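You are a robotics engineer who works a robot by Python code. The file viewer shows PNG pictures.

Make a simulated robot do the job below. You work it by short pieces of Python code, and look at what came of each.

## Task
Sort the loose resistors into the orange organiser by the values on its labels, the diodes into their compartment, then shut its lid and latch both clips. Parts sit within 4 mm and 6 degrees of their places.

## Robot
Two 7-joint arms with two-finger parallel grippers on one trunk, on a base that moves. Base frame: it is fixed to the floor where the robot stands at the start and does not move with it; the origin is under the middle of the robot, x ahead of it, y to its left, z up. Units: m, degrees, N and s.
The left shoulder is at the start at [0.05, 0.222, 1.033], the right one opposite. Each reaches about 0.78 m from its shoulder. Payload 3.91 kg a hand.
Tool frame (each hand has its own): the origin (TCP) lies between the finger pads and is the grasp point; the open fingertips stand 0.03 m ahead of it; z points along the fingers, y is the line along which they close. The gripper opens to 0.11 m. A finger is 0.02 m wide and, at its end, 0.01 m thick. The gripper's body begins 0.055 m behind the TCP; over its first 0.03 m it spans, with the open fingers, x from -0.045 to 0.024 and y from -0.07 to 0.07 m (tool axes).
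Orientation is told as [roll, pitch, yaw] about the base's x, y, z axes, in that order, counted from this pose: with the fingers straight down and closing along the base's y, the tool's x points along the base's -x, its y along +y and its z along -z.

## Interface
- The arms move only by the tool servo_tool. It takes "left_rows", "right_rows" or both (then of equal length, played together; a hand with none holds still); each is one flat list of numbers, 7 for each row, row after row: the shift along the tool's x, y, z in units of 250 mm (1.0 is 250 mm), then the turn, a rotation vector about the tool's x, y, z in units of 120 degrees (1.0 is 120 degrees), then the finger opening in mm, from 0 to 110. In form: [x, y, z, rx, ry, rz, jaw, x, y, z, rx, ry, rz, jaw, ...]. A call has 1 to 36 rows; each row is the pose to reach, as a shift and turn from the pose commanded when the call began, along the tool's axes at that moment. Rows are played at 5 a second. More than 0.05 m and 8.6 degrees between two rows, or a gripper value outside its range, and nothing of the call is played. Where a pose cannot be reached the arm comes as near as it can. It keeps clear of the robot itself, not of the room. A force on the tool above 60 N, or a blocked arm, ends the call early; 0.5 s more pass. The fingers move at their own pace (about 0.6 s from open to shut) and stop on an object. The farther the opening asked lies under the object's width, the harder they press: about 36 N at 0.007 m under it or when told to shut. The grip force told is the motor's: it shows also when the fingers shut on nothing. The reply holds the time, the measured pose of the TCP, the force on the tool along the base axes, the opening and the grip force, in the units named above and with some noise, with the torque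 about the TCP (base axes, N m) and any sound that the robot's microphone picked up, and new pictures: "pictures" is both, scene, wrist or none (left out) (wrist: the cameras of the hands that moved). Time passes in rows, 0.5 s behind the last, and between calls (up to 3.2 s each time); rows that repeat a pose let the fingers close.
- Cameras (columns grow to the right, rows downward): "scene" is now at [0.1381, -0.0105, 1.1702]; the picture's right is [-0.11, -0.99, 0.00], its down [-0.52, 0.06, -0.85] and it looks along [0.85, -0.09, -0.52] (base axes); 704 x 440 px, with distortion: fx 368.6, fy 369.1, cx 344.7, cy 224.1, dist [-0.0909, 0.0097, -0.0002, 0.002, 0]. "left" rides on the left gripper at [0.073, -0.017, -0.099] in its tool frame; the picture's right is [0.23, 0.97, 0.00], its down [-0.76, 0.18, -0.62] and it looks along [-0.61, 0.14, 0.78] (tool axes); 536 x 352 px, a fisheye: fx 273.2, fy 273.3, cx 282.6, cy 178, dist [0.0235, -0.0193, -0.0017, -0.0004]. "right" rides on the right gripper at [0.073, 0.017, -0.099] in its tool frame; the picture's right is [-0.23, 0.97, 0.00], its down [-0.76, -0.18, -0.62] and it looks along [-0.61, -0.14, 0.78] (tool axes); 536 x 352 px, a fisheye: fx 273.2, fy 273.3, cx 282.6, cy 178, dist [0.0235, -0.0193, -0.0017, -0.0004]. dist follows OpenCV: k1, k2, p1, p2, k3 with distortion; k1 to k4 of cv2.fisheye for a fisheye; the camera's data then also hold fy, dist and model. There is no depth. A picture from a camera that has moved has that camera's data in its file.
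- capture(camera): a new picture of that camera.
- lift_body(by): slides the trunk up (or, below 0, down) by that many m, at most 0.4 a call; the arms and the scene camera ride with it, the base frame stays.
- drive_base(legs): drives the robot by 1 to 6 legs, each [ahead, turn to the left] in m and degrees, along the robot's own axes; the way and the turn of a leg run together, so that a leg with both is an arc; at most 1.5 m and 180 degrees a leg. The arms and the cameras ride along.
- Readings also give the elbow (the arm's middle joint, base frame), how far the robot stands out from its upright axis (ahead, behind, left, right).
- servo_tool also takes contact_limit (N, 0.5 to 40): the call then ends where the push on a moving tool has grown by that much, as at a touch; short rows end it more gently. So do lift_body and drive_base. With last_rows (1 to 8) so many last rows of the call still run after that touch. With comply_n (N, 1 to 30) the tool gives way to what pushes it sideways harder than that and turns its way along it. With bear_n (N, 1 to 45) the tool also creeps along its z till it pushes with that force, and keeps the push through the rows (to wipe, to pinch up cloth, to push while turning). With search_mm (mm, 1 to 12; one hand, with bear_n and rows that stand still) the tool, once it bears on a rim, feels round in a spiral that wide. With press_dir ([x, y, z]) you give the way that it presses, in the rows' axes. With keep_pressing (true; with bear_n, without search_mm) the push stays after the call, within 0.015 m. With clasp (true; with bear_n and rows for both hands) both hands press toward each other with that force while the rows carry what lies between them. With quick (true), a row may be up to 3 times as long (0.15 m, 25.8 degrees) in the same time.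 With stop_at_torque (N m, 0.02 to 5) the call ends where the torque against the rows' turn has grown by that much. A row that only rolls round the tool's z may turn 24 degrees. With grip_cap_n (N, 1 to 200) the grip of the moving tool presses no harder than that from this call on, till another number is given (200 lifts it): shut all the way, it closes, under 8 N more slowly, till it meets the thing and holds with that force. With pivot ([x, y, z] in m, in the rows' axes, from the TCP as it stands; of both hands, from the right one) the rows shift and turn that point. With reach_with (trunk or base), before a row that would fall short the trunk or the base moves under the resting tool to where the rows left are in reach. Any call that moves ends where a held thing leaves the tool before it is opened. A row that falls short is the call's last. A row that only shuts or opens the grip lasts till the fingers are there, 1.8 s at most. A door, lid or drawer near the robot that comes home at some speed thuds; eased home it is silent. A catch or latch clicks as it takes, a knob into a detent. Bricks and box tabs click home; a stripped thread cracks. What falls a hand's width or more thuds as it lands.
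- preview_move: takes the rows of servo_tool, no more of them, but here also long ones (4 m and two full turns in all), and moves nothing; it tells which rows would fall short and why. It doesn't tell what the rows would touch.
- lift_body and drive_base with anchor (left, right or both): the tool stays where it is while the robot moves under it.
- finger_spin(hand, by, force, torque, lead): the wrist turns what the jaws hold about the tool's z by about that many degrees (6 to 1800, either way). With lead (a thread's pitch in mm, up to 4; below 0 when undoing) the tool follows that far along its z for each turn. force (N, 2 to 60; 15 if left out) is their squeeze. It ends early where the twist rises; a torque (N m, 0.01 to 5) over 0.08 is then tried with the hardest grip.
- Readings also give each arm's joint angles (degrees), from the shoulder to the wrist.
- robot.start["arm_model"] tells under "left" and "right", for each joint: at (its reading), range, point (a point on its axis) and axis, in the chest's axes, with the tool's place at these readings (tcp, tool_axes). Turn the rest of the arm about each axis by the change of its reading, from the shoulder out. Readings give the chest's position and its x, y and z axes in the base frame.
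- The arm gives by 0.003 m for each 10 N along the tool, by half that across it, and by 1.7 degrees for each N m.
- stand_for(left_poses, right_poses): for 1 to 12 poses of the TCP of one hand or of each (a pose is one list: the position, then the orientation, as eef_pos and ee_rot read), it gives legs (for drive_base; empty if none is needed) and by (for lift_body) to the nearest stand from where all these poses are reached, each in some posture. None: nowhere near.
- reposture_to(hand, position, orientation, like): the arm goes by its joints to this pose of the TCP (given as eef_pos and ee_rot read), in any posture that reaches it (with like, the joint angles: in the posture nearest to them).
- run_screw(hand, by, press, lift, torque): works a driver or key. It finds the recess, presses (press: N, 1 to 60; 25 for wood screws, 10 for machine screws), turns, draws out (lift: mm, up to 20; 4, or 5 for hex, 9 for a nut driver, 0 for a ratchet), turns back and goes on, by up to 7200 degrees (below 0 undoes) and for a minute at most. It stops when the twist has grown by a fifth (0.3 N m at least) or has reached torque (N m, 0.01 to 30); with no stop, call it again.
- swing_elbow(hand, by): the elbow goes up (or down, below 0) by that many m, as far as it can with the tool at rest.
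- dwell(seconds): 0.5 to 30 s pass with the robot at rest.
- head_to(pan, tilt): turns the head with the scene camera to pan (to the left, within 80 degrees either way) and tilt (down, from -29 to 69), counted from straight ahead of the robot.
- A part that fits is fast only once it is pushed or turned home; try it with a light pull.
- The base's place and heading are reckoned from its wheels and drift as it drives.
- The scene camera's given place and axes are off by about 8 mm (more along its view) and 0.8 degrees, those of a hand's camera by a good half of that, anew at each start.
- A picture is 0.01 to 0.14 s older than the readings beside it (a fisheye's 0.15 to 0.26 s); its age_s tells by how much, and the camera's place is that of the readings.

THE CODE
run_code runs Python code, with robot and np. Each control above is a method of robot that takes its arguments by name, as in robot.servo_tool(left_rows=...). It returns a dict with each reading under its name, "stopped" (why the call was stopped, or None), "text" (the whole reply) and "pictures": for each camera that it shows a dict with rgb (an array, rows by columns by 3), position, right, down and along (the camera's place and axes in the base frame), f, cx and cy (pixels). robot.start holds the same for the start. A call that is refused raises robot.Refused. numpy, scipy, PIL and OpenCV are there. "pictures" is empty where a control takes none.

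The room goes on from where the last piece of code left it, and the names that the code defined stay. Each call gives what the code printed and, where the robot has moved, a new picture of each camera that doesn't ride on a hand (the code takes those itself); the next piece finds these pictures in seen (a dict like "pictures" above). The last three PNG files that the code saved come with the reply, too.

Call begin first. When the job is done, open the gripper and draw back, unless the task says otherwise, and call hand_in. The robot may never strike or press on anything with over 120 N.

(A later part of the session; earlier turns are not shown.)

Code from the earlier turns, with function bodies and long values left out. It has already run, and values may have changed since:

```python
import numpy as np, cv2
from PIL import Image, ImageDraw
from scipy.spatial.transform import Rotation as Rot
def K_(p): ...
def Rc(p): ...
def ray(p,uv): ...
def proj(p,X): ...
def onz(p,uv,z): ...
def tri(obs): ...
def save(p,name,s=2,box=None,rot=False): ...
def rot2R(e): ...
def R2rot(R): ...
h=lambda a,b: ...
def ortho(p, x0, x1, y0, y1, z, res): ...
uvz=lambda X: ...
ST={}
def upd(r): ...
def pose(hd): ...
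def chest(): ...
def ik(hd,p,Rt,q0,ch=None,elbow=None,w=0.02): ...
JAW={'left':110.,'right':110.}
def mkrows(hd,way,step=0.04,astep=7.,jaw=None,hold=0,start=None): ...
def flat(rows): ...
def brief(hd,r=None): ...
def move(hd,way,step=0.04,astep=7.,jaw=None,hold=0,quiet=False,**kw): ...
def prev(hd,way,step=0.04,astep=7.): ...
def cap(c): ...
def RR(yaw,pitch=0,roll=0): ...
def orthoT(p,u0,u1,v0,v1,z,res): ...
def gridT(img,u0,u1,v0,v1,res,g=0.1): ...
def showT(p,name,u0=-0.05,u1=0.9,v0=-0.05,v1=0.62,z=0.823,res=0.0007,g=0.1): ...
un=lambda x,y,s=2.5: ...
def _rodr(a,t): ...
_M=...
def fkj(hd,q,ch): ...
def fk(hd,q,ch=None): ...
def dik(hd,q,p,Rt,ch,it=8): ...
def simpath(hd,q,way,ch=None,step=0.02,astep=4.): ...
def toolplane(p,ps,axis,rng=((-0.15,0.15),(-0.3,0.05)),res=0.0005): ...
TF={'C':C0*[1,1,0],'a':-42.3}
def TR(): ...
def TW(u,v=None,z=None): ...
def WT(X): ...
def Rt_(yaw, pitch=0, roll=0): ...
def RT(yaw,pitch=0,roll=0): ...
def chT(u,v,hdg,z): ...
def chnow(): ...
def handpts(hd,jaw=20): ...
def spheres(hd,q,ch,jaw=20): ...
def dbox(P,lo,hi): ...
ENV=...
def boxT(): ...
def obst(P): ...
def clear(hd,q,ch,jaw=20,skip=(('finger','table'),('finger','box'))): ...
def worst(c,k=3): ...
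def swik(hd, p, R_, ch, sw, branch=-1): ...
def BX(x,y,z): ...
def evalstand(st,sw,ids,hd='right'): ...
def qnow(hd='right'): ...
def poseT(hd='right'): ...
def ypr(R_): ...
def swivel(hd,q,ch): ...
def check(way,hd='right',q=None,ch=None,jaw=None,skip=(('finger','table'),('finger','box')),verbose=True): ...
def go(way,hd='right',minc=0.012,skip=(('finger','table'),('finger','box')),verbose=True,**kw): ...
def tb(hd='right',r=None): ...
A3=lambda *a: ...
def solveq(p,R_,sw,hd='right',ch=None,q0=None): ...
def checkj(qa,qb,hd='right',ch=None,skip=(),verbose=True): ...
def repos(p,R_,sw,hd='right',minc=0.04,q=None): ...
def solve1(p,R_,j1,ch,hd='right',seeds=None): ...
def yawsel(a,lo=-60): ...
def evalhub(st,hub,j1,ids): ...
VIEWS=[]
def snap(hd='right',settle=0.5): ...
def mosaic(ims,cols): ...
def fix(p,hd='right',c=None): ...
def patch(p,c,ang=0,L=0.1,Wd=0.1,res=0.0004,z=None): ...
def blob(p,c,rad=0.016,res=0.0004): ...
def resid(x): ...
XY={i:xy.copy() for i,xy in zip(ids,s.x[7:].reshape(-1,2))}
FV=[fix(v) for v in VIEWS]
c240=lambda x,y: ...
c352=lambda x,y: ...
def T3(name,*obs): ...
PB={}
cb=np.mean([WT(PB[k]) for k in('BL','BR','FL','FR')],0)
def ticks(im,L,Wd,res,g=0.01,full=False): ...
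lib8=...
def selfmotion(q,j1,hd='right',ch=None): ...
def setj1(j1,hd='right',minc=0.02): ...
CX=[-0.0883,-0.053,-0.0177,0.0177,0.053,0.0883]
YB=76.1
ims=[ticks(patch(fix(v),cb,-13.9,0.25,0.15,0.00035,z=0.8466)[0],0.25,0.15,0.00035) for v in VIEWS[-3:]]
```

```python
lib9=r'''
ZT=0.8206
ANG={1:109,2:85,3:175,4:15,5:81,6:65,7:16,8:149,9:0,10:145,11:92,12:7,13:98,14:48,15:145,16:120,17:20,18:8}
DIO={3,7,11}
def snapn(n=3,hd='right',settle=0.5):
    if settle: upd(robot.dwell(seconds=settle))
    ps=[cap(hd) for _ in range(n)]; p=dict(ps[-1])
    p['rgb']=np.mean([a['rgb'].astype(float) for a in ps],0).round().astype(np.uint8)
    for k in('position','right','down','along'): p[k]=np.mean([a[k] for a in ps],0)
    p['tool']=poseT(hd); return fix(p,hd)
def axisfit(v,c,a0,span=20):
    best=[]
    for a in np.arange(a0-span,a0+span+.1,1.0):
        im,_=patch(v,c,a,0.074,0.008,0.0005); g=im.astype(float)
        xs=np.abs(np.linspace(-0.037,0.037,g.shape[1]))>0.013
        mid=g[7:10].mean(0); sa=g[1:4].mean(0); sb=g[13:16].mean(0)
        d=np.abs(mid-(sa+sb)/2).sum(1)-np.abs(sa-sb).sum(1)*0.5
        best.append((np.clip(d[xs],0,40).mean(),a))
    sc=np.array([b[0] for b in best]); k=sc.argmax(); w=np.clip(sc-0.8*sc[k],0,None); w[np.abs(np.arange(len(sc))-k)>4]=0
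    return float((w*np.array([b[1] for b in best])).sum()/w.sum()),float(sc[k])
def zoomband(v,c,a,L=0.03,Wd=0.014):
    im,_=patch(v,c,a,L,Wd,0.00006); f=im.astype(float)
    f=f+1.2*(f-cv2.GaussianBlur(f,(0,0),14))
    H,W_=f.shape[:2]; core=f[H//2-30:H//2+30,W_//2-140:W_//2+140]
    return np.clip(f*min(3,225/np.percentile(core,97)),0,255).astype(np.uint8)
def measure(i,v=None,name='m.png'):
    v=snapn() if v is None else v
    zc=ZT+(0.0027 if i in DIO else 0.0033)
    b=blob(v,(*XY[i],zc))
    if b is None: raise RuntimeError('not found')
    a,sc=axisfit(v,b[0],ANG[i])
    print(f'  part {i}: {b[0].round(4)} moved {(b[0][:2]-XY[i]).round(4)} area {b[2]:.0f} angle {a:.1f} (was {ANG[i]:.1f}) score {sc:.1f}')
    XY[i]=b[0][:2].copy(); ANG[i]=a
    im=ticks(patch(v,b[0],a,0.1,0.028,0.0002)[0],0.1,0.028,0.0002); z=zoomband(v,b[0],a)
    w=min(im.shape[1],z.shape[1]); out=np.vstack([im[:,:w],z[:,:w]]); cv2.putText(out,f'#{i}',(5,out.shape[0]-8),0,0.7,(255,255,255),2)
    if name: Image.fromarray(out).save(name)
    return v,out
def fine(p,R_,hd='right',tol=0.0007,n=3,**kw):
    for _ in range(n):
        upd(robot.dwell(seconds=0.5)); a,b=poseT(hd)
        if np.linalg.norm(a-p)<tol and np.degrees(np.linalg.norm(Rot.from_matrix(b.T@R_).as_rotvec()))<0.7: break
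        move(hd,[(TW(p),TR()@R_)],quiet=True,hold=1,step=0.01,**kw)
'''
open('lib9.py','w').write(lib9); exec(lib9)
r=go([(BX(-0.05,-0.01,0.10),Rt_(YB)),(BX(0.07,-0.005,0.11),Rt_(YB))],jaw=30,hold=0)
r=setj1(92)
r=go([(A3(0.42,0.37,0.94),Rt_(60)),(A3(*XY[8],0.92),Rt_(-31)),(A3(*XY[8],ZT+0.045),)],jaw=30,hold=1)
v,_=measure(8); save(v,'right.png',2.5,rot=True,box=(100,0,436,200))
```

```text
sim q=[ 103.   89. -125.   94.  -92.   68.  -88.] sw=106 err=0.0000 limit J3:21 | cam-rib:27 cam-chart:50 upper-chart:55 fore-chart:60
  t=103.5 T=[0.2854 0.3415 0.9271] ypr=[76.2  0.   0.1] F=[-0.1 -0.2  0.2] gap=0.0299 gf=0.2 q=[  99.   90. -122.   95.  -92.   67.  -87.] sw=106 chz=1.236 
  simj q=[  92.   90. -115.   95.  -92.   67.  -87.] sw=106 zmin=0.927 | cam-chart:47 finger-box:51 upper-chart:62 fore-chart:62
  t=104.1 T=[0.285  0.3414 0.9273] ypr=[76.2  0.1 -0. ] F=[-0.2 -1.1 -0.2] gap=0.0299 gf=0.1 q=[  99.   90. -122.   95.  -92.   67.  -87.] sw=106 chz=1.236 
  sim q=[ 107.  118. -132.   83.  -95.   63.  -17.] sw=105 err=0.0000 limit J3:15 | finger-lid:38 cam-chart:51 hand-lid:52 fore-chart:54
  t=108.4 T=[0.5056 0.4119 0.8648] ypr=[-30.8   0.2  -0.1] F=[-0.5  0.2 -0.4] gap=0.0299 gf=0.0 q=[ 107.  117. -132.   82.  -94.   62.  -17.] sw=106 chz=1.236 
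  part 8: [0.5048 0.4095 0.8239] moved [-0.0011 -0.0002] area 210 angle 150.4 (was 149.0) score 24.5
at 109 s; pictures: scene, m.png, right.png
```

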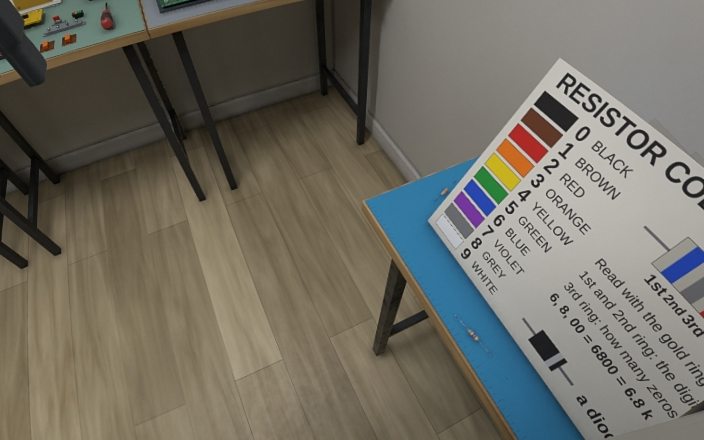

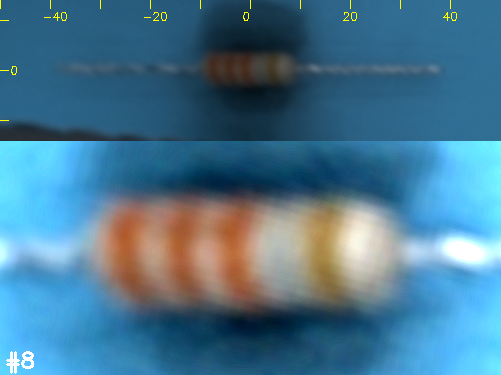

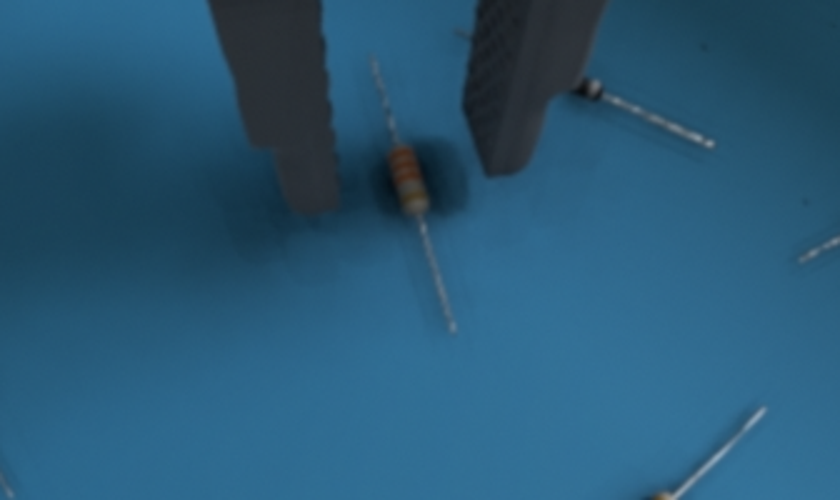

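```python
R8=Rt_(ANG[8]-180)
fine(A3(*XY[8],ZT+0.036),R8); tb()
r=go([(A3(*XY[8],ZT+0.026),R8)],jaw=24,step=0.001,contact_limit=3)
r=upd(robot.dwell(seconds=0.5)); tb('right',r)
```

```text
t=112.1 T=[0.5043 0.4091 0.8587] ypr=[-29.3   0.3   0.1] F=[-0.4  0.2  0.2] gap=0.0299 gf=0.0 q=[ 107.  117. -134.   82.  -94.   61.  -18.] sw=107 chz=1.236 
  sim q=[ 109.  115. -137.   80.  -93.   59.  -18.] sw=109 err=0.0000 limit J3:10 | fore-chart:63 hand-table:81 cam-lid:83 cam-wall:85
t=115.2 right p=[0.9157, -0.1573, 0.8502] rot=[0.1, 0.2, -71.6] F=[0.1, 0.0, -0.2] gap=0.0238 gf=0.0 q=[107.6, 115.9, -135.7, 81.4, -93.8, 59.3, -18.1] el=[0.8957, -0.4055, 1.1877] chz=1.2365 STOP: stopped in row 13 (right hand): the force on the tool changed by as much as was asked; the commanded pose now lies on the row's line, as far along as the tool got
   > right joints allow a turn about the tool's z of: [190.0, -150.0]
   > stopped in row 13 (right hand): the force on the tool changed by as much as was asked; the commanded pose now lies on the row's line, as far along as the tool got
  t=115.2 T=[0.5045 0.4088 0.8502] ypr=[-29.3   0.2   0.1] F=[ 0.1  0.1 -0.2] gap=0.0238 gf=0.0 q=[ 108.  116. -136.   81.  -94.   59.  -18.] sw=109 chz=1.236 STOP stopped in row 13 (right hand): the force on the tool changed by as much as was asked; the commanded pose now lies on the row's line, as far along as the tool got
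   > stopped in row 13 (right hand): the force on the tool changed by as much as was asked; the commanded pose now lies on the row's line, as far along as the tool got
  t=115.7 T=[0.5046 0.4088 0.8502] ypr=[-29.3   0.3   0.1] F=[-0.4  0.6  0.3] gap=0.0238 gf=0.1 q=[ 108.  116. -136.   81.  -94.   59.  -18.] sw=109 chz=1.237
at 116 s; pictures: scene
```

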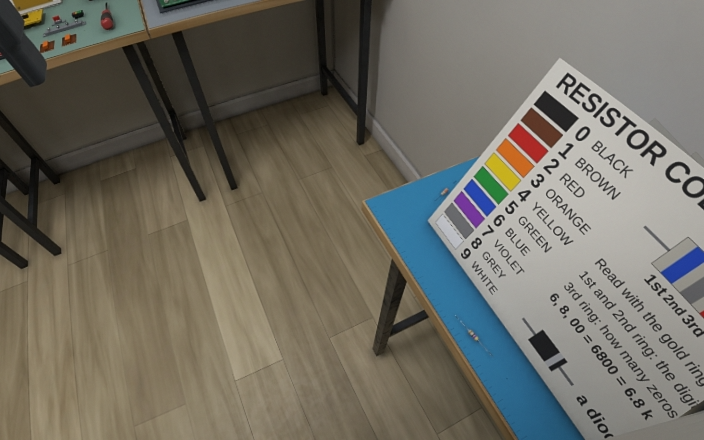

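```python
def jawto(mm,hd='right',n=2,**kw):
    JAW[hd]=float(mm)
    r=upd(robot.servo_tool(**{hd+'_rows':[0,0,0,0,0,0,float(mm)]*n},**kw)); return r
r=jawto(0,grip_cap_n=15,n=3); tb('right',r)
p,R_=poseT()
r=go([(p+[0,0,0.012],)],step=0.006,verbose=False)
r=go([(p+[0,0,0.06],)],step=0.02,hold=1)
v=snapn(); save(v,'right.png',4,rot=True,box=(180,30,380,190))
def inhand(v,z=0.0267):
    p,R_=v['tool']; xs=np.arange(0.05,-0.05,-0.0001); ys=np.arange(-0.018,0.018,0.0001); Xg,Yg=np.meshgrid(xs,ys)
    P=p+Xg[...,None]*R_[:,0]+Yg[...,None]*R_[:,1]+z*R_[:,2]
    uv=proj(v,TW(P.reshape(-1,3))).astype(np.float32)
    im=cv2.remap(v['rgb'],uv[:,0].reshape(Xg.shape),uv[:,1].reshape(Xg.shape),cv2.INTER_CUBIC)
    return ticks(np.clip(im*1.5,0,255).astype(np.uint8),0.1,0.036,0.0001,0.005)
Image.fromarray(inhand(v)).save('a.png')
```

```text
t=117.5 T=[0.5046 0.4087 0.8501] ypr=[-29.3  -0.3   0.1] F=[-0.6  0.7 -0.3] gap=0.0052 gf=14.9 q=[ 108.  116. -136.   81.  -94.   60.  -18.] sw=109 chz=1.237 
  sim q=[ 101.  120. -120.   88.  -95.   70.  -17.] sw=101 err=0.0000 limit J3:19 | fore-chart:74 cam-wall:86 cam-lid:89 upper-chart:97
  t=119.3 T=[0.5036 0.4092 0.909 ] ypr=[-29.3  -0.1   0.2] F=[-0.8  0.2  0.5] gap=0.0052 gf=14.9 q=[ 102.  120. -120.   88.  -95.   70.  -17.] sw=101 chz=1.237
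at 120 s; pictures: scene, right.png, a.png
```

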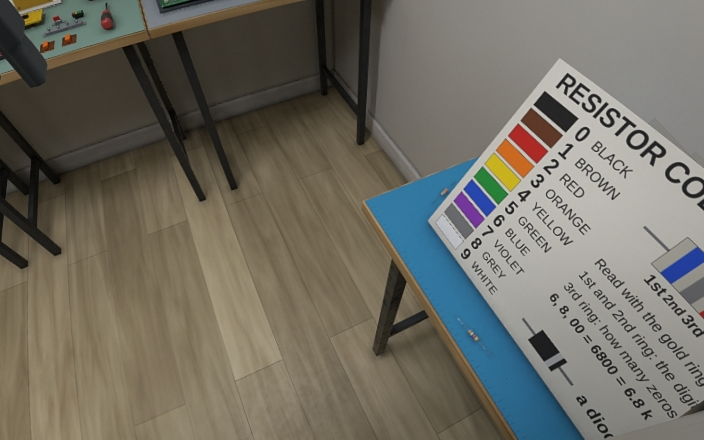

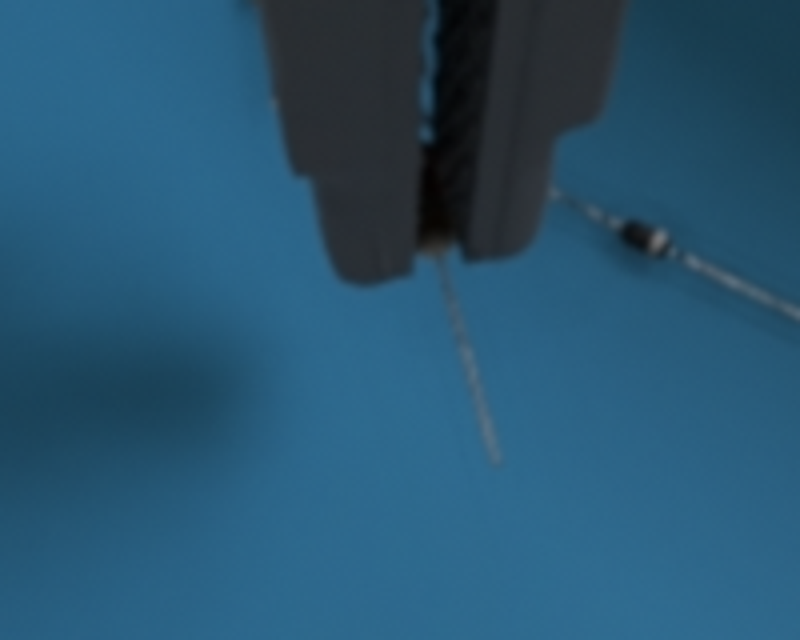

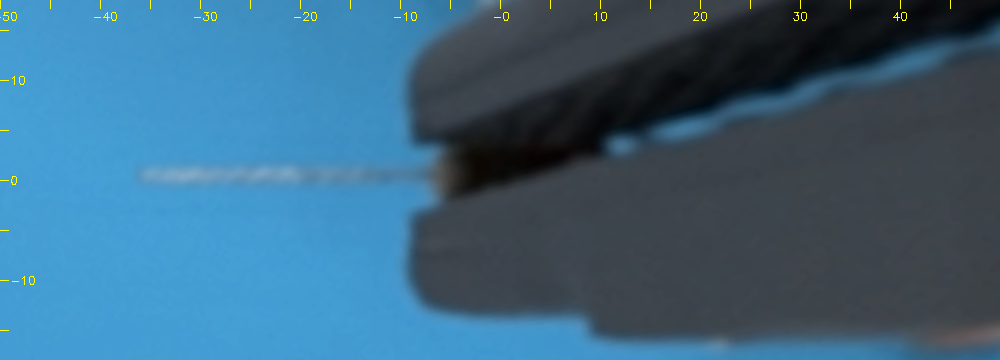

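```python
REFV=fix(VIEWS[-3]); RES=0.0003
REF=patch(REFV,cb,-13.9,0.24,0.135,RES,z=0.8466)[0]
lib10=r'''
def boxreg(v,search=0.012,angs=np.arange(-1.5,1.6,0.25),upd_=True):
    # match the label strip; returns shift (box frame) and turn
    c=BX(0,0,0); best=None
    cam=(WT(v['position'])-c)@boxT()[1]; xc=np.clip(cam[0],-0.04,0.04)
    x0,x1=xc-0.072,xc+0.072; y0,y1=-0.054,-0.027
    i0,i1=int((x0+0.12)/RES),int((x1+0.12)/RES); j0,j1=int((0.0675-y1)/RES),int((0.0675-y0)/RES)
    gray=lambda im:im[...,2].astype(np.float32)+0.5*im[...,1]
    tpl=gray(REF)[j0:j1,i0:i1]; m=int(round(search/RES))
    for da in angs:
        im=patch(v,c,ENV['box_a']+da,0.24+2*m*RES,0.135+2*m*RES,RES,z=0.8466)[0]
        rr=cv2.matchTemplate(gray(im)[j0:j1+2*m,i0:i1+2*m],tpl,cv2.TM_CCOEFF_NORMED)
        _,mx,_,loc=cv2.minMaxLoc(rr)
        if best is None or mx>best[0]: best=(mx,da,(loc[0]-m)*RES,-(loc[1]-m)*RES)
    mx,da,dx,dy=best
    print(f'  boxreg score {mx:.2f} dx={dx*1000:.1f} dy={dy*1000:.1f} da={da:.2f}')
    if upd_:
        assert mx>0.7,mx
        ENV['box_a']+=da; ENV['box_c']=tuple(BX(dx,dy,0)[:2])
    return best
def boxview(v,name='a.png',res=0.00025,L=0.25,Wd=0.16):
    im=ticks(patch(v,BX(0,0,0),ENV['box_a'],L,Wd,res,z=0.8466)[0],L,Wd,res)
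    if name: Image.fromarray(im).save(name)
    return im
def RB(pitch=0): return Rt_(ENV['box_a']+90,pitch)
def inbox(p): return (np.array(p)-BX(0,0,0))@boxT()[1]
'''
open('lib10.py','w').write(lib10); exec(lib10)
for vv in VIEWS[-3:]+[VIEWS[2]]: boxreg(fix(vv),upd_=False)
r=go([(A3(0.44,0.38,0.93),Rt_(30)),(A3(0.39,0.36,0.93),RB()),(BX(CX[4],0.0055,0.1),),(BX(CX[4],0.0055,0.066),)],hold=1)
v=snapn(); boxreg(v); boxview(v); print(inbox(v['tool'][0]))
```

```text
Traceback (most recent call last):
  File "code41", line 32, in <module>
    for vv in VIEWS[-3:]+[VIEWS[2]]: boxreg(fix(vv),upd_=False)
                                     ~~~~~~^^^^^^^^^^^^^^^^^^^^
cv2.error: OpenCV(4.12.0) /io/opencv/modules/imgproc/src/templmatch.cpp:1168: error: (-215:Assertion failed) (depth == CV_8U || depth == CV_32F) && type == _templ.type() && _img.dims() <= 2 in function 'matchTemplate'
at 120 s; pictures: none, as the robot has not moved
```

```python
lib10=lib10.replace("gray=lambda im:im[...,2].astype(np.float32)+0.5*im[...,1]","gray=lambda im:(im[...,2]+0.5*im[...,1]).astype(np.float32)")
open('lib10.py','w').write(lib10); exec(lib10)
for vv in VIEWS[-3:]+[VIEWS[2]]: boxreg(fix(vv),upd_=False)
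r=go([(A3(0.44,0.38,0.93),Rt_(30)),(A3(0.39,0.36,0.93),RB()),(BX(CX[4],0.0055,0.1),),(BX(CX[4],0.0055,0.066),)],hold=1)
v=snapn(); boxreg(v); boxview(v); print(inbox(v['tool'][0]))
```

```text
boxreg score 1.00 dx=0.0 dy=0.0 da=0.00
  boxreg score 0.99 dx=2.1 dy=0.3 da=0.00
  boxreg score 0.97 dx=1.5 dy=-0.3 da=0.00
  boxreg score 0.99 dx=-0.3 dy=-0.3 da=0.00
  sim q=[  94.   81. -126.   85.  -86.   58.  -91.] sw=116 err=0.0000 limit J3:21 | finger-lid:37 hand-lid:39 fore-chart:54 cam-rib:56
  t=124.5 T=[0.2678 0.3632 0.8855] ypr=[75.7  0.2  0.3] F=[-0.8 -0.2  0.8] gap=0.0052 gf=14.9 q=[  90.   82. -121.   84.  -86.   58.  -92.] sw=115 chz=1.234 
  boxreg score 0.99 dx=0.0 dy=-0.6 da=0.00
[0.05   0.0073 0.0647]
at 125 s; pictures: scene, a.png
```

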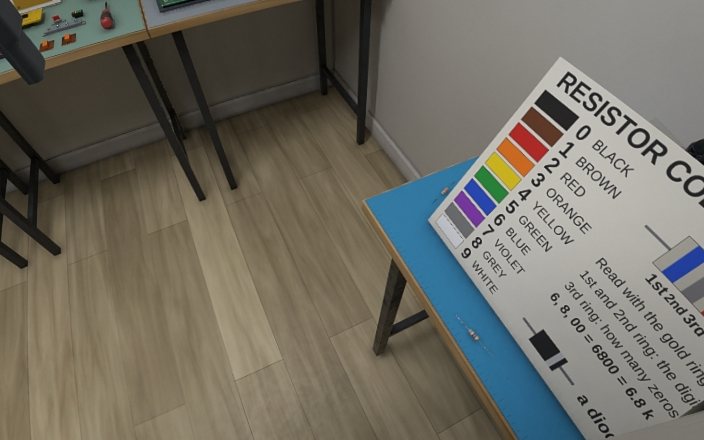

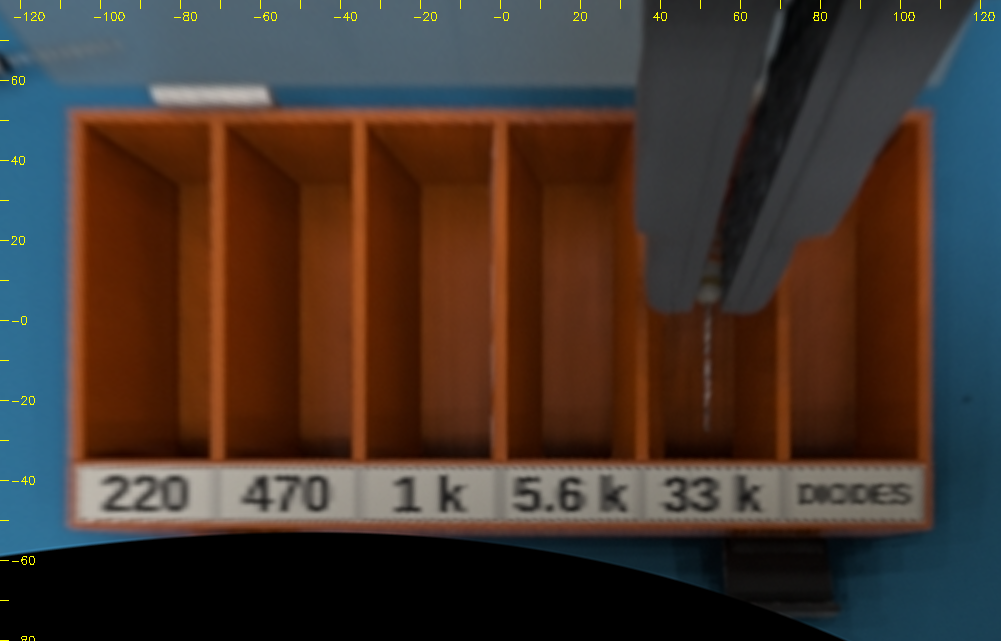

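```python
tgt=BX(CX[4],0.0055,0.062)
for k in range(4):
    move('right',[(TW(tgt),TR()@RB())],quiet=True,hold=1,step=0.01)
    a=inbox(poseT()[0]); upd(robot.dwell(seconds=0.5)); b=inbox(poseT()[0]); upd(robot.dwell(seconds=1.0)); c=inbox(poseT()[0]); print(a*1000,b*1000,c*1000,ypr(poseT()[1]).round(1),ST['chest position'])
```

```text
[53.3964  5.3853 61.6   ] [53.4521  5.4683 61.6   ] [53.3133  5.4409 61.7   ] [76.2 -0.4 -0. ] [0.4409, -0.6099, 1.2344]
[52.9239  4.8592 64.5   ] [52.8958  4.6374 64.6   ] [53.0345  4.6648 64.6   ] [76.3  0.2 -0.1] [0.4409, -0.6099, 1.2344]
[55.8921  5.1586 60.2   ] [55.7534  5.1311 60.4   ] [55.6978  5.048  60.4   ] [75.8  0.3  0.2] [0.4409, -0.6099, 1.2344]
[51.5669  5.888  62.9   ] [51.3725  5.7774 62.9   ] [51.5112  5.8049 62.9   ] [76.3 -0.3  0.1] [0.4409, -0.6099, 1.2344]
at 134 s; pictures: scene
```

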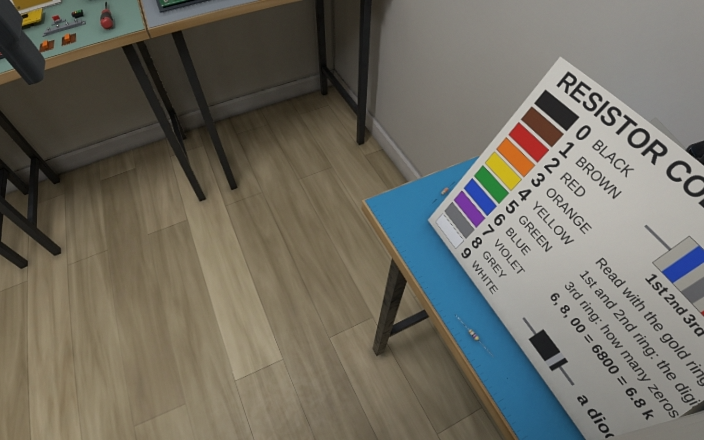

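```python
lib11=r'''
def shift(d,hd='right',step=0.002,hold=0,**kw):
    # pure translation (table frame) from the commanded pose
    p,R_=poseT(hd); d=np.array(d,float); n=max(1,int(np.ceil(np.linalg.norm(d)/step))); t=R_.T@d
    rows=[list(t*(i+1)/n/0.25)+[0,0,0,JAW[hd]] for i in range(n)]; rows+=[rows[-1]]*hold
    return upd(robot.servo_tool(**{hd+'_rows':flat(rows)},**kw))
def creep(xy,zs,hd='right',limit=2.5,step=0.002,show=None):
    r=None
    for z in zs:
        p=poseT(hd)[0]; r=shift([xy[0]-p[0],xy[1]-p[1],z-p[2]],hd,step=step,**({'contact_limit':limit} if limit else {}))
        p=poseT(hd)[0]
        if show: print('   creep',((p-[xy[0],xy[1],z])*1000).round(1),ST[hd+'_force'],'STOP' if r['stopped'] else '')
        if r['stopped']: break
    return r
'''
open('lib11.py','w').write(lib11); exec(lib11)
r=creep(tgt[:2],ZT+A3(0.0585,0.054,0.049),show=True); print(inbox(poseT()[0]))
v=snapn(); boxview(v)
```

```text
creep [ 2.4 -1.6 -0.2] [0.4, 0.6, -0.1] 
   creep [0.3 0.4 0.2] [0.0, 0.1, 0.7] 
   creep [-1.   0.4 -0.2] [0.1, 0.4, 0.6] 
[0.0519 0.0057 0.0488]
at 137 s; pictures: scene, a.png
```

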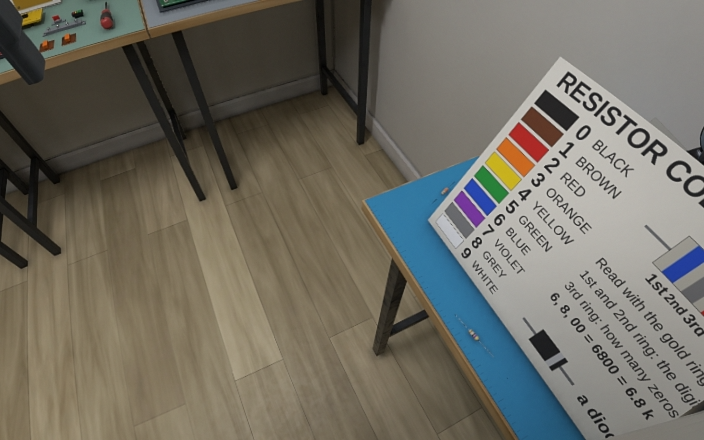

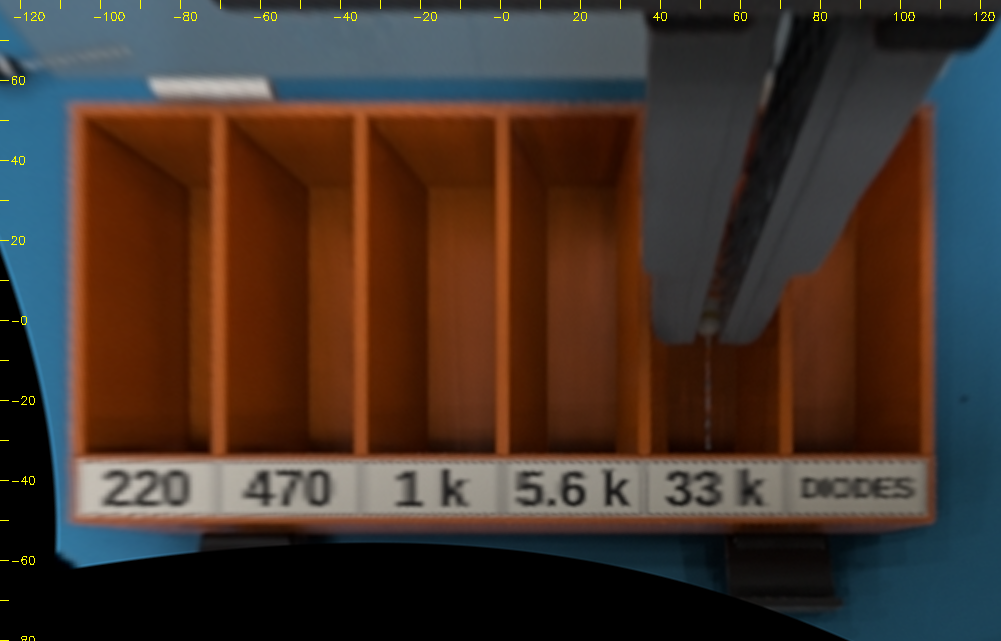

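```python
r=jawto(8.6,n=3); tb('right',r)
r=shift([0,0,0.02],step=0.005)
r=go([(BX(CX[4]-0.005,0.01,0.095),RB())],jaw=50,hold=1)
v=snapn(); boxreg(v); boxview(v)
```

```text
t=137.9 T=[0.269  0.361  0.8694] ypr=[76.3 -0.3  0. ] F=[-0.1 -0.5  1.4] gap=0.0077 gf=0.0 q=[  87.   80. -121.   83.  -86.   56.  -91.] sw=117 chz=1.234 
  sim q=[  92.   84. -118.   86.  -88.   65.  -92.] sw=109 err=0.0000 limit J3:28 | finger-lid:41 hand-lid:43 upper-chart:57 cam-rib:59
  t=139.9 T=[0.2681 0.3646 0.9155] ypr=[76.3  0.  -0.2] F=[ 1.2  0.4 -0.6] gap=0.05 gf=0.1 q=[  92.   84. -117.   86.  -88.   65.  -92.] sw=109 chz=1.234 
  boxreg score 0.98 dx=-1.5 dy=1.5 da=0.00
at 140 s; pictures: scene, a.png
```

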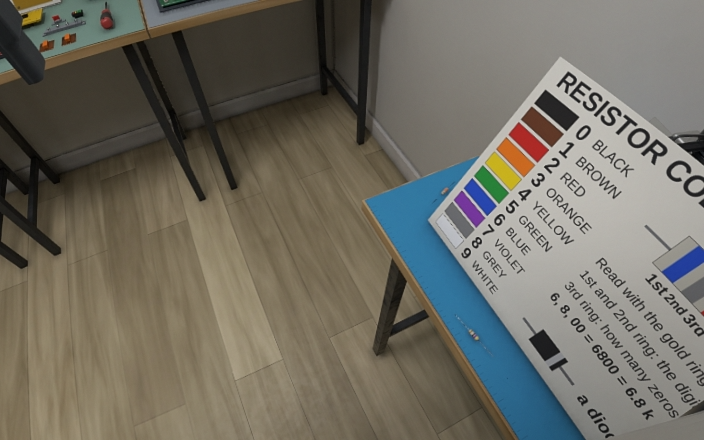

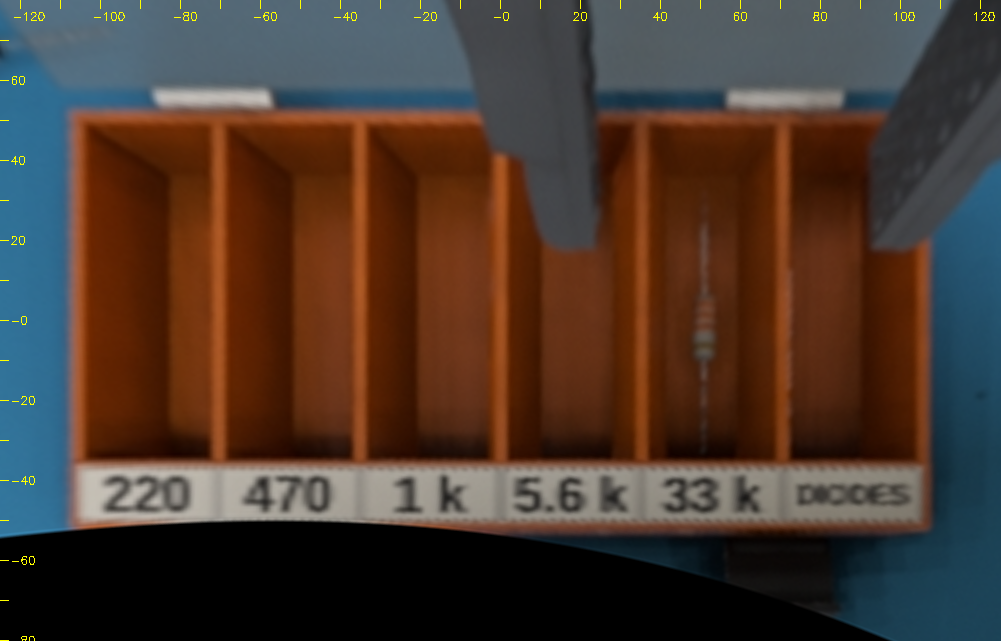

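```python
lib12=r'''
def blob(p,c,rad=0.016,res=0.0004,dio=False):
    im,P=patch(p,c,0,0.06,0.06,res); f=cv2.GaussianBlur(im.astype(float),(0,0),1.2)
    b=(f[...,2]-f[...,0])/(f[...,2]+f[...,0]+8); valid=f.sum(2)>0
    if valid.mean()<0.5: return None
    bg=np.percentile(b[valid],65)
    if bg<0.15: return None
    m=(b<bg*0.5).astype(np.uint8)
    m=cv2.morphologyEx(m,cv2.MORPH_OPEN,cv2.getStructuringElement(cv2.MORPH_ELLIPSE,(7,7)))
    n,lab,st,cen=cv2.connectedComponentsWithStats(m); best=None
    for i in range(1,n):
        area=st[i,4]*res*res*1e6
        if area<15 or area>260: continue
        x,y,w,hh=st[i,:4]
        if x==0 or y==0 or x+w>=m.shape[1] or y+hh>=m.shape[0]: continue
        X=P[lab==i].mean(0); dist=np.linalg.norm(X[:2]-np.array(c[:2]))
        if dist<rad and (best is None or dist<best[1]): best=(X,dist,area)
    return best
ARM=('upper','elbow','fore')
def go(way,hd='right',minc=0.012,mina=0.02,skip=(('finger','table'),('finger','box')),verbose=True,**kw):
    q,err,c,m,W=check(way,hd,jaw=kw.get('jaw'),skip=skip,verbose=False)
    ca=min(v for k,v in W.items() if k[0] in ARM)
    if err>0.004 or c<minc or ca<mina: raise RuntimeError(f'unsafe path err={err:.4f} {worst(W,4)} q={q.round(0)} lim={m:.0f}')
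    wb=[(TW(w[0]),None if (len(w)<2 or w[1] is None) else TR()@w[1]) for w in way]
    r=move(hd,wb,quiet=True,**kw); p,R_=poseT(hd); e=np.linalg.norm(p-way[-1][0])
    cn=clear(hd,qnow(hd),chnow(),JAW[hd],skip)
    if verbose: print(f"  go {p.round(3)} ypr={ypr(R_).round(0)} e={e*1000:.0f}mm q={qnow(hd).round(0)} path[{worst(W,2)}] now[{worst({k:v for k,v in cn.items() if k[0] in ARM},1)}]")
    if r['stopped'] and 'contact_limit' not in kw: raise RuntimeError('stopped: '+str(r['stopped']))
    if e>0.008 and 'contact_limit' not in kw: tb(hd,r); raise RuntimeError('fell short')
    return r
def near(a,ref,per=180): return a+per*np.round((ref-a)/per)
PICS=[]
def hover(i,yaw,via=(),jaw=30,**kw):
    R_=Rt_(near(ANG[i],yaw))
    if via: go(list(via)+[(A3(*XY[i],0.92),R_)],jaw=jaw,**kw)
    go([(A3(*XY[i],ZT+0.047),R_)],jaw=jaw,hold=1,step=0.02,**kw)
    v,im=measure(i,name=None); PICS.append(im); return v
def grasp(i,jaw=24,lift=0.07,off=(0,0)):
    p,R_=poseT(); yaw=near(ANG[i],ypr(R_)[0]); xy=XY[i]+off; JAW['right']=float(jaw)
    move('right',[(TW(*xy,ZT+0.041),RT(yaw))],quiet=True,step=0.004,astep=3)
    r=creep(xy,ZT+A3(0.037,0.0335),limit=3)
    if r['stopped']: tb('right',r); raise RuntimeError('early touch')
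    p=poseT()[0]; r=shift([(xy[0]-p[0])*.7,(xy[1]-p[1])*.7,ZT+0.024-p[2]],step=0.001,contact_limit=2.5)
    p=poseT()[0]; print(f'  touch z={p[2]:.4f} off={((p[:2]-xy)*1000).round(1)} stopped={bool(r["stopped"])}')
    assert r['stopped'] and p[2]<ZT+0.0325
    r=jawto(0,n=3,grip_cap_n=15); print('  gap',ST['right_finger_gap'],'F',ST['right_force'])
    shift([0,0,0.012],step=0.004)
    go([(p+[0,0,lift],)],step=0.02,hold=0,verbose=False,minc=0.003)
    v=snapn(2); im=cv2.resize(inhand(v),None,fx=0.5,fy=0.5,interpolation=cv2.INTER_AREA); PICS.append(im)
    print('  held gap',ST['right_finger_gap']); assert ST['right_finger_gap']>0.002
def inhand(v,z=0.0267):
    p,R_=v['tool']; xs=np.arange(0.05,-0.05,-0.0001); ys=np.arange(-0.014,0.014,0.0001); Xg,Yg=np.meshgrid(xs,ys)
    P=p+Xg[...,None]*R_[:,0]+Yg[...,None]*R_[:,1]+z*R_[:,2]
    uv=proj(v,TW(P.reshape(-1,3))).astype(np.float32)
    im=cv2.remap(v['rgb'],uv[:,0].reshape(Xg.shape),uv[:,1].reshape(Xg.shape),cv2.INTER_CUBIC)
    im=np.clip(im*1.5,0,255).astype(np.uint8)
    for x in (30,35,40,45): j=int((50-x)*10); cv2.line(im,(j,0),(j,90),(255,255,0),2); cv2.putText(im,str(x),(j-18,270),0,0.8,(255,255,0),2)
    return im
COMP={'220':0,'470':1,'1k':2,'5.6k':3,'33k':4,'D':5}
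DONE={8:'33k'}
def place(i,val,tip=37.5,via=(),dx=0.,search=0.012):
    k=COMP[val]; y=0.0072+(tip-37.5)/1000; x=CX[k]+dx
    if via: go(list(via))
    go([(BX(x,y,0.1),RB()),(BX(x,y,0.07),)],hold=0)
    v=snapn(2); boxreg(v,search=search)
    if abs(ypr(poseT()[1])[0]-ENV['box_a']-90)>1.2: go([(BX(x,y,0.068),RB())],verbose=False)
    r=creep(BX(x,y,0)[:2],ZT+A3(0.065,0.061),limit=2.5)
    v=snapn(1); boxreg(v,search=0.005,angs=[0.])
    r=creep(BX(x,y,0)[:2],ZT+A3(0.0565,0.0505),limit=2.5)
    pb=inbox(poseT()[0]); print('  release at',((pb-[x,y,0])*1000).round(1),'stopped' if r['stopped'] else '')
    if r['stopped'] and pb[2]>0.0525: PICS.append(boxview(snapn(1),None,0.0005,0.25,0.13)); raise RuntimeError('touch on rim')
    jawto(max(ST['right_finger_gap']*1000+3.4,7),n=3)
    shift([0,0,0.02],step=0.005)
    go([(BX(CX[k]-0.005,0.008,0.095),RB())],jaw=44,hold=0,verbose=False)
    v=snapn(2); PICS.append(boxview(v,None,0.0005,0.25,0.13)); DONE[i]=val
def flush(name='a.png'):
    if not PICS: return
    w=max(p.shape[1] for p in PICS); Image.fromarray(np.vstack([np.pad(p,((0,3),(0,w-p.shape[1]),(0,0))) for p in PICS])).save(name); PICS.clear()
def OUT(): return [(BX(0.09,0.0,0.11),RB()),(A3(0.41,0.37,0.935),Rt_(60))]
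def IN(): return [(A3(0.42,0.37,0.935),Rt_(55)),(BX(0.10,0.0,0.11),RB())]
'''
open('lib12.py','w').write(lib12); exec(lib12)
try:
    hover(7,16,via=OUT()); grasp(7)
finally: flush()
```

```text
go [0.492 0.357 0.922] ypr=[16.  0. -0.] e=2mm q=[  92.  125. -114.  104.  -96.   69.  -52.] path[finger-lid:37 hand-lid:50] now[fore-chart:58]
  go [0.491 0.359 0.868] ypr=[16.  0. -0.] e=2mm q=[  97.  120. -127.   98.  -98.   59.  -52.] path[fore-chart:49 hand-rib:84] now[fore-chart:48]
  part 7: [0.493  0.3584 0.8233] moved [0.0008 0.0007] area 39 angle 15.8 (was 16.0) score 24.3
  touch z=0.8498 off=[ 0.1 -1.5] stopped=True
  gap 0.0042 F [0.3, 0.5, 0.2]
  held gap 0.0043
at 154 s; pictures: scene, a.png
```

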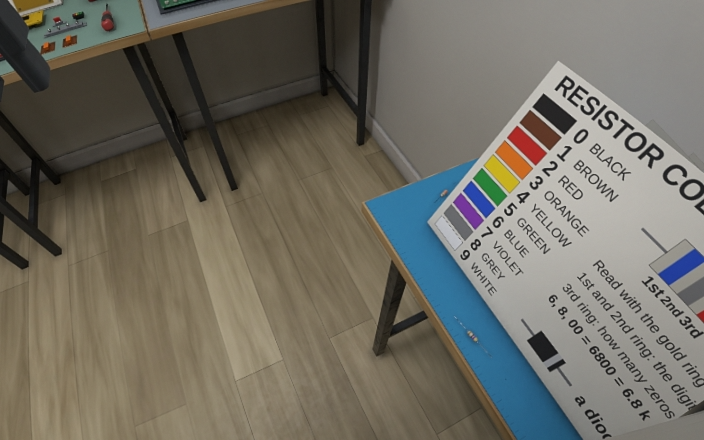

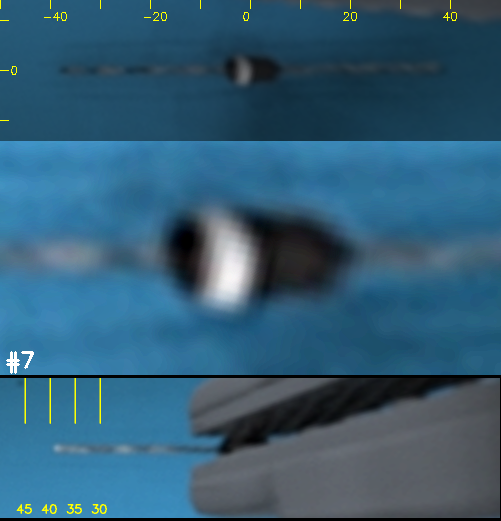

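```python
for v in VIEWS[:11:2]:
    p,R_=v['tool']; print((R_.T@(v['position']-p)*1000).round(1),(R_.T@v['along']).round(4))
for k in range(3):
    upd(robot.dwell(seconds=0.5)); p,R_=pose('right'); v=cap('right'); print((R_.T@(v['position']-p)*1000).round(1),(R_.T@v['along']).round(4),v['age_s'])
v=snapn(2); Image.fromarray(inhand(v)).save('a.png')
```

```text
[  73.9   19.1 -100.2] [-0.606  -0.1425  0.7825]
[  73.7   17.7 -100.3] [-0.6065 -0.1396  0.7827]
[ 73.3  17.3 -99.4] [-0.6059 -0.142   0.7828]
[ 74.1  16.9 -98.1] [-0.607  -0.1406  0.7822]
[  73.8   18.3 -100.5] [-0.607  -0.1435  0.7817]
[ 74.3  17.  -97.8] [-0.6076 -0.1403  0.7817]
[ 74.8  17.4 -97.7] [-0.6067 -0.141   0.7824] 0.205
[ 74.8  17.4 -97.7] [-0.6067 -0.1409  0.7824] 0.184
[ 74.8  17.4 -97.7] [-0.6068 -0.141   0.7824] 0.195
at 156 s; pictures: scene, a.png
```

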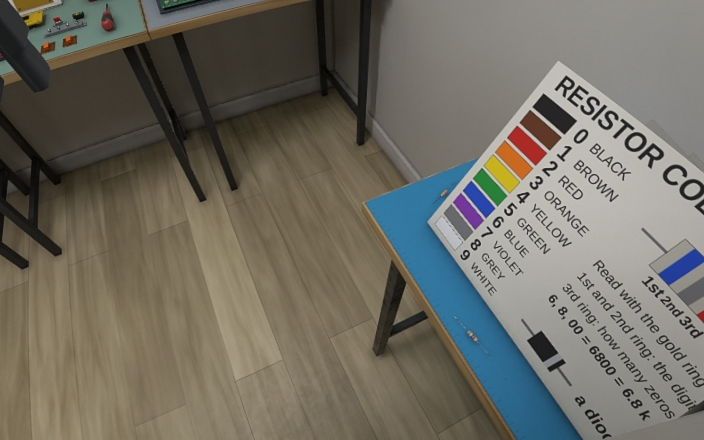

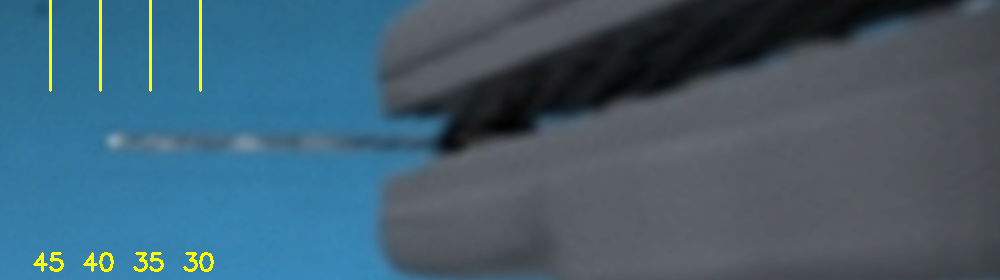

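```python
cum=np.zeros(3); c0=WT(cap('right')['position']); p0=poseT()[0]
for d in [(0.003,0,0),(0.003,0,0),(0,0.004,0),(0,0,0.005),(-0.006,0,0),(0,-0.004,0),(0,0,-0.005)]:
    shift(d); cum+=d; c=WT(cap('right')['position'])
    print('eef',((poseT()[0]-p0-cum)*1000).round(1),'cam',((c-c0-cum)*1000).round(1),'fk',((fk('right',qnow(),chnow())[0]-p0-cum)*1000).round(1),ypr(poseT()[1]).round(1))
```

```text
eef [-1.1  1.2  0.4] cam [-0.   0.1  1.6] fk [-1.2  2.   1.4] [16.  -0.3  0.3]
eef [-1.4  0.9  0.6] cam [ 0.6 -0.2  0.2] fk [-1.4  1.4  0.1] [15.9 -0.3  0.3]
eef [-1.3  1.9 -0.5] cam [0.8 0.1 1.4] fk [-1.1  1.  -0.1] [15.9 -0.3  0.3]
eef [-0.6  0.4 -0.9] cam [ 1.1 -0.   0.2] fk [-0.7  1.1 -0.3] [15.9 -0.3  0.3]
eef [-1.4  1.2 -0.9] cam [-0.5 -0.5  1.6] fk [-1.2  1.5  0.5] [15.9 -0.3  0.3]
eef [-0.8  0.2 -0.1] cam [-1.1 -0.1  0.6] fk [-1.2  1.3  0.3] [15.9 -0.3  0.3]
eef [-1.   0.5  0.1] cam [-0.4 -0.3  0.6] fk [-0.8  0.8 -0.1] [15.9 -0.3  0.3]
at 161 s; pictures: scene
```

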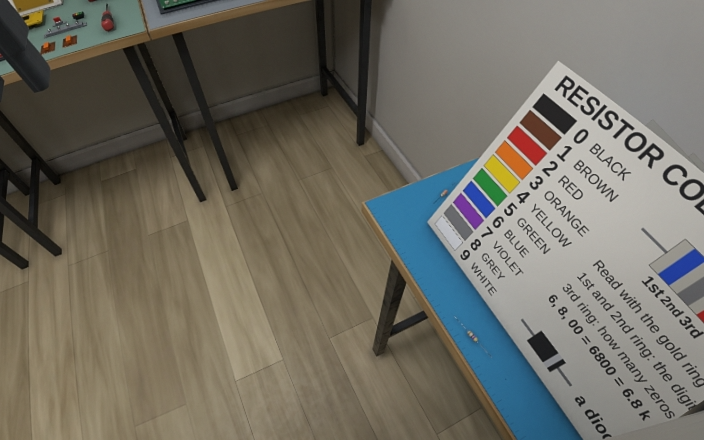

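```python
pp=np.mean([v['tool'][1].T@(v['position']-v['tool'][0]) for v in VIEWS],0)
RRm=Rot.from_matrix([v['tool'][1].T@Rc(v) for v in VIEWS]).mean().as_matrix(); print(pp,RRm.T)
EXT=(np.array([0.0734,0.0173,-0.0993]),RRm)
lib13=r'''
def snapn(n=3,hd='right',settle=0.5):
    if settle: upd(robot.dwell(seconds=settle))
    ps=[cap(hd) for _ in range(n)]; p=dict(ps[-1])
    p['rgb']=np.mean([a['rgb'].astype(float) for a in ps],0).round().astype(np.uint8)
    if hd=='right':
        tp,tR=pose(hd); p['position']=tp+tR@EXT[0]; p['right'],p['down'],p['along']=(tR@EXT[1]).T
    p['tool']=poseT(hd); return fix(p,hd)
def rel(way,start,hd='right',**kw):
    # rows relative to a believed start pose (table frame)
    rows=mkrows(hd,way,kw.pop('step',0.003),kw.pop('astep',3),None,kw.pop('hold',0),start=start); assert len(rows)<=36,len(rows)
    return upd(robot.servo_tool(**{hd+'_rows':flat(rows)},**kw))
def grasp(i,jaw=24,lift=0.07,off=(0,0)):
    p,R_=poseT(); yaw=near(ANG[i],ypr(R_)[0]); xy=XY[i]+off; JAW['right']=float(jaw)
    r=rel([(A3(*xy,ZT+0.040),Rt_(yaw))],(p,R_))
    r=shift([0,0,-0.016],step=0.001,contact_limit=2.5)
    p=poseT()[0]; print(f'  touch z={p[2]:.4f} off={((p[:2]-xy)*1000).round(1)} stopped={bool(r["stopped"])}')
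    assert r['stopped'] and p[2]<ZT+0.0325
    r=jawto(0,n=3,grip_cap_n=15); print('  gap',ST['right_finger_gap'],'F',ST['right_force'])
    shift([0,0,0.012],step=0.004)
    go([(p+[0,0,lift],)],step=0.02,hold=0,verbose=False,minc=0.003)
    showheld()
def showheld():
    v=snapn(2); im=cv2.resize(inhand(v),None,fx=0.5,fy=0.5,interpolation=cv2.INTER_AREA); PICS.append(im)
    print('  held gap',ST['right_finger_gap']); assert ST['right_finger_gap']>0.002
def place(i,val,tip=37.,via=(),dx=0.,search=0.012):
    k=COMP[val]; y=0.0072+(tip-37.)/1000; x=CX[k]+dx
    if via: go(list(via))
    go([(BX(x,y,0.1),RB()),(BX(x,y,0.068),)],hold=0)
    v=snapn(2); boxreg(v,search=search)
    if np.linalg.norm(inbox(v['tool'][0])[:2]-[x,y])>0.004:
        rel([(BX(x,y,0.067),RB())],v['tool']); v=snapn(2); boxreg(v,search=search)
    rel([(BX(x,y,0.062),RB())],v['tool'],step=0.002)
    r=shift([0,0,-0.0115],step=0.0015,contact_limit=2.5)
    pb=inbox(poseT()[0]); print('  release at',((pb-[x,y,0])*1000).round(1),'stopped' if r['stopped'] else '')
    if r['stopped'] and pb[2]>0.053: PICS.append(boxview(snapn(1),None,0.0005,0.25,0.13)); raise RuntimeError('touch on rim')
    jawto(max(ST['right_finger_gap']*1000+3.4,7),n=3)
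    shift([0,0,0.02],step=0.005)
    go([(BX(CX[k]-0.005,0.008,0.095),RB())],jaw=44,hold=0,verbose=False)
    v=snapn(2); PICS.append(boxview(v,None,0.0005,0.25,0.13)); DONE[i]=val
'''
open('lib13.py','w').write(lib13); exec(lib13)
try:
    showheld()
    place(7,'D',37,via=IN())
    hover(10,-35,via=OUT()); grasp(10)
finally: flush()
```

```text
[ 0.0743  0.0176 -0.099 ] [[-0.2272  0.9738 -0.0003]
 [-0.7616 -0.1779 -0.6231]
 [-0.6069 -0.1413  0.7821]]
  held gap 0.0043
  go [0.313 0.346 0.93 ] ypr=[76.  0. -0.] e=1mm q=[  92.   95. -115.   97.  -93.   68.  -90.] path[finger-lid:48 cam-chart:49] now[fore-chart:62]
  go [0.304 0.355 0.888] ypr=[76. -0. -0.] e=1mm q=[  87.   88. -119.   90.  -91.   59.  -90.] path[finger-lid:36 hand-lid:38] now[fore-chart:55]
  boxreg score 0.99 dx=-0.6 dy=0.0 da=0.00
  release at [-0.8  0.1 50.6] 
  go [0.596 0.373 0.923] ypr=[-35.   0.  -0.] e=4mm q=[  93.  135. -113.   94.  -94.   69.  -22.] path[finger-lid:37 hand-lid:50] now[fore-chart:112]
  go [0.596 0.369 0.863] ypr=[-35.  -0.  -0.] e=5mm q=[  98.  132. -125.   90.  -96.   61.  -21.] path[hand-table:102 fore-chart:104] now[fore-chart:102]
  part 10: [0.5974 0.3701 0.8239] moved [0.0004 0.0001] area 134 angle 146.4 (was 145.0) score 18.5
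  touch z=0.8490 off=[-0.6  2.5] stopped=True
  gap 0.005 F [0.1, 1.0, 0.5]
  held gap 0.0052
at 186 s; pictures: scene, a.png
```

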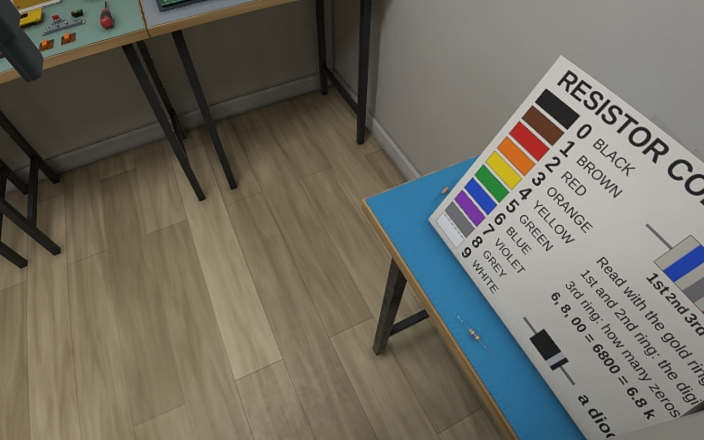

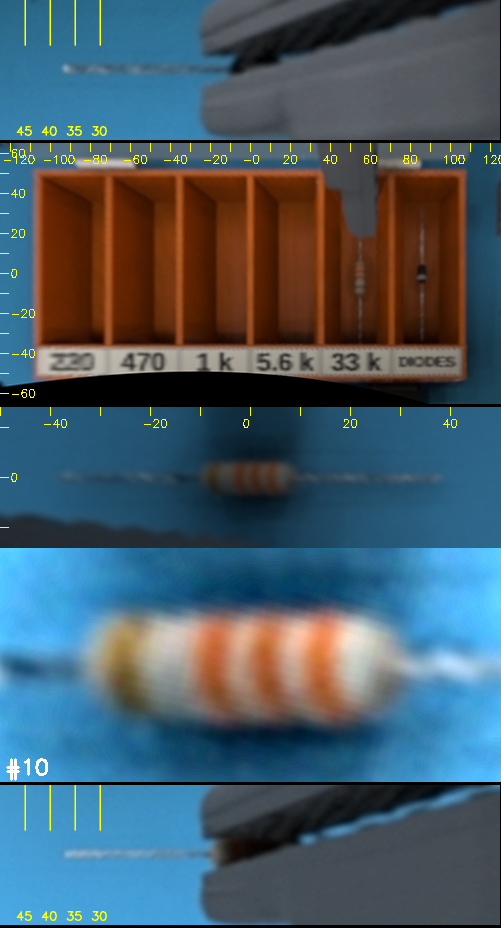

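```python
try:
    place(10,'33k',37,via=IN(),dx=0.0015)
    hover(5,81,via=OUT(),minc=0.008); grasp(5)
finally: flush()
```

```text
go [0.31  0.343 0.929] ypr=[76. -0. -0.] e=4mm q=[  89.   94. -110.   98.  -94.   69.  -89.] path[finger-lid:48 cam-chart:49] now[fore-chart:58]
  go [0.274 0.366 0.89 ] ypr=[76.  0.  0.] e=4mm q=[  83.   83. -112.   85.  -88.   61.  -92.] path[finger-lid:36 hand-lid:38] now[upper-chart:50]
  boxreg score 0.96 dx=0.6 dy=-0.3 da=-0.25
  release at [-1.4 -0.3 50. ] 
  go [0.418 0.437 0.917] ypr=[81. -0.  0.] e=6mm q=[  89.  103. -113.   80.  -86.   67. -122.] path[hand-lid:33 finger-lid:37] now[fore-chart:69]
  go [0.415 0.431 0.87 ] ypr=[81. -0.  0.] e=3mm q=[  85.   98. -120.   77.  -80.   56. -122.] path[hand-lid:18 finger-lid:45] now[fore-chart:58]
  part 5: [0.416  0.4331 0.8239] moved [0.0002 0.0005] area 125 angle 79.6 (was 81.0) score 24.1
  touch z=0.8496 off=[-0. -0.] stopped=True
  gap 0.0054 F [0.5, 0.4, -0.8]
  held gap 0.0054
at 211 s; pictures: scene, a.png
```

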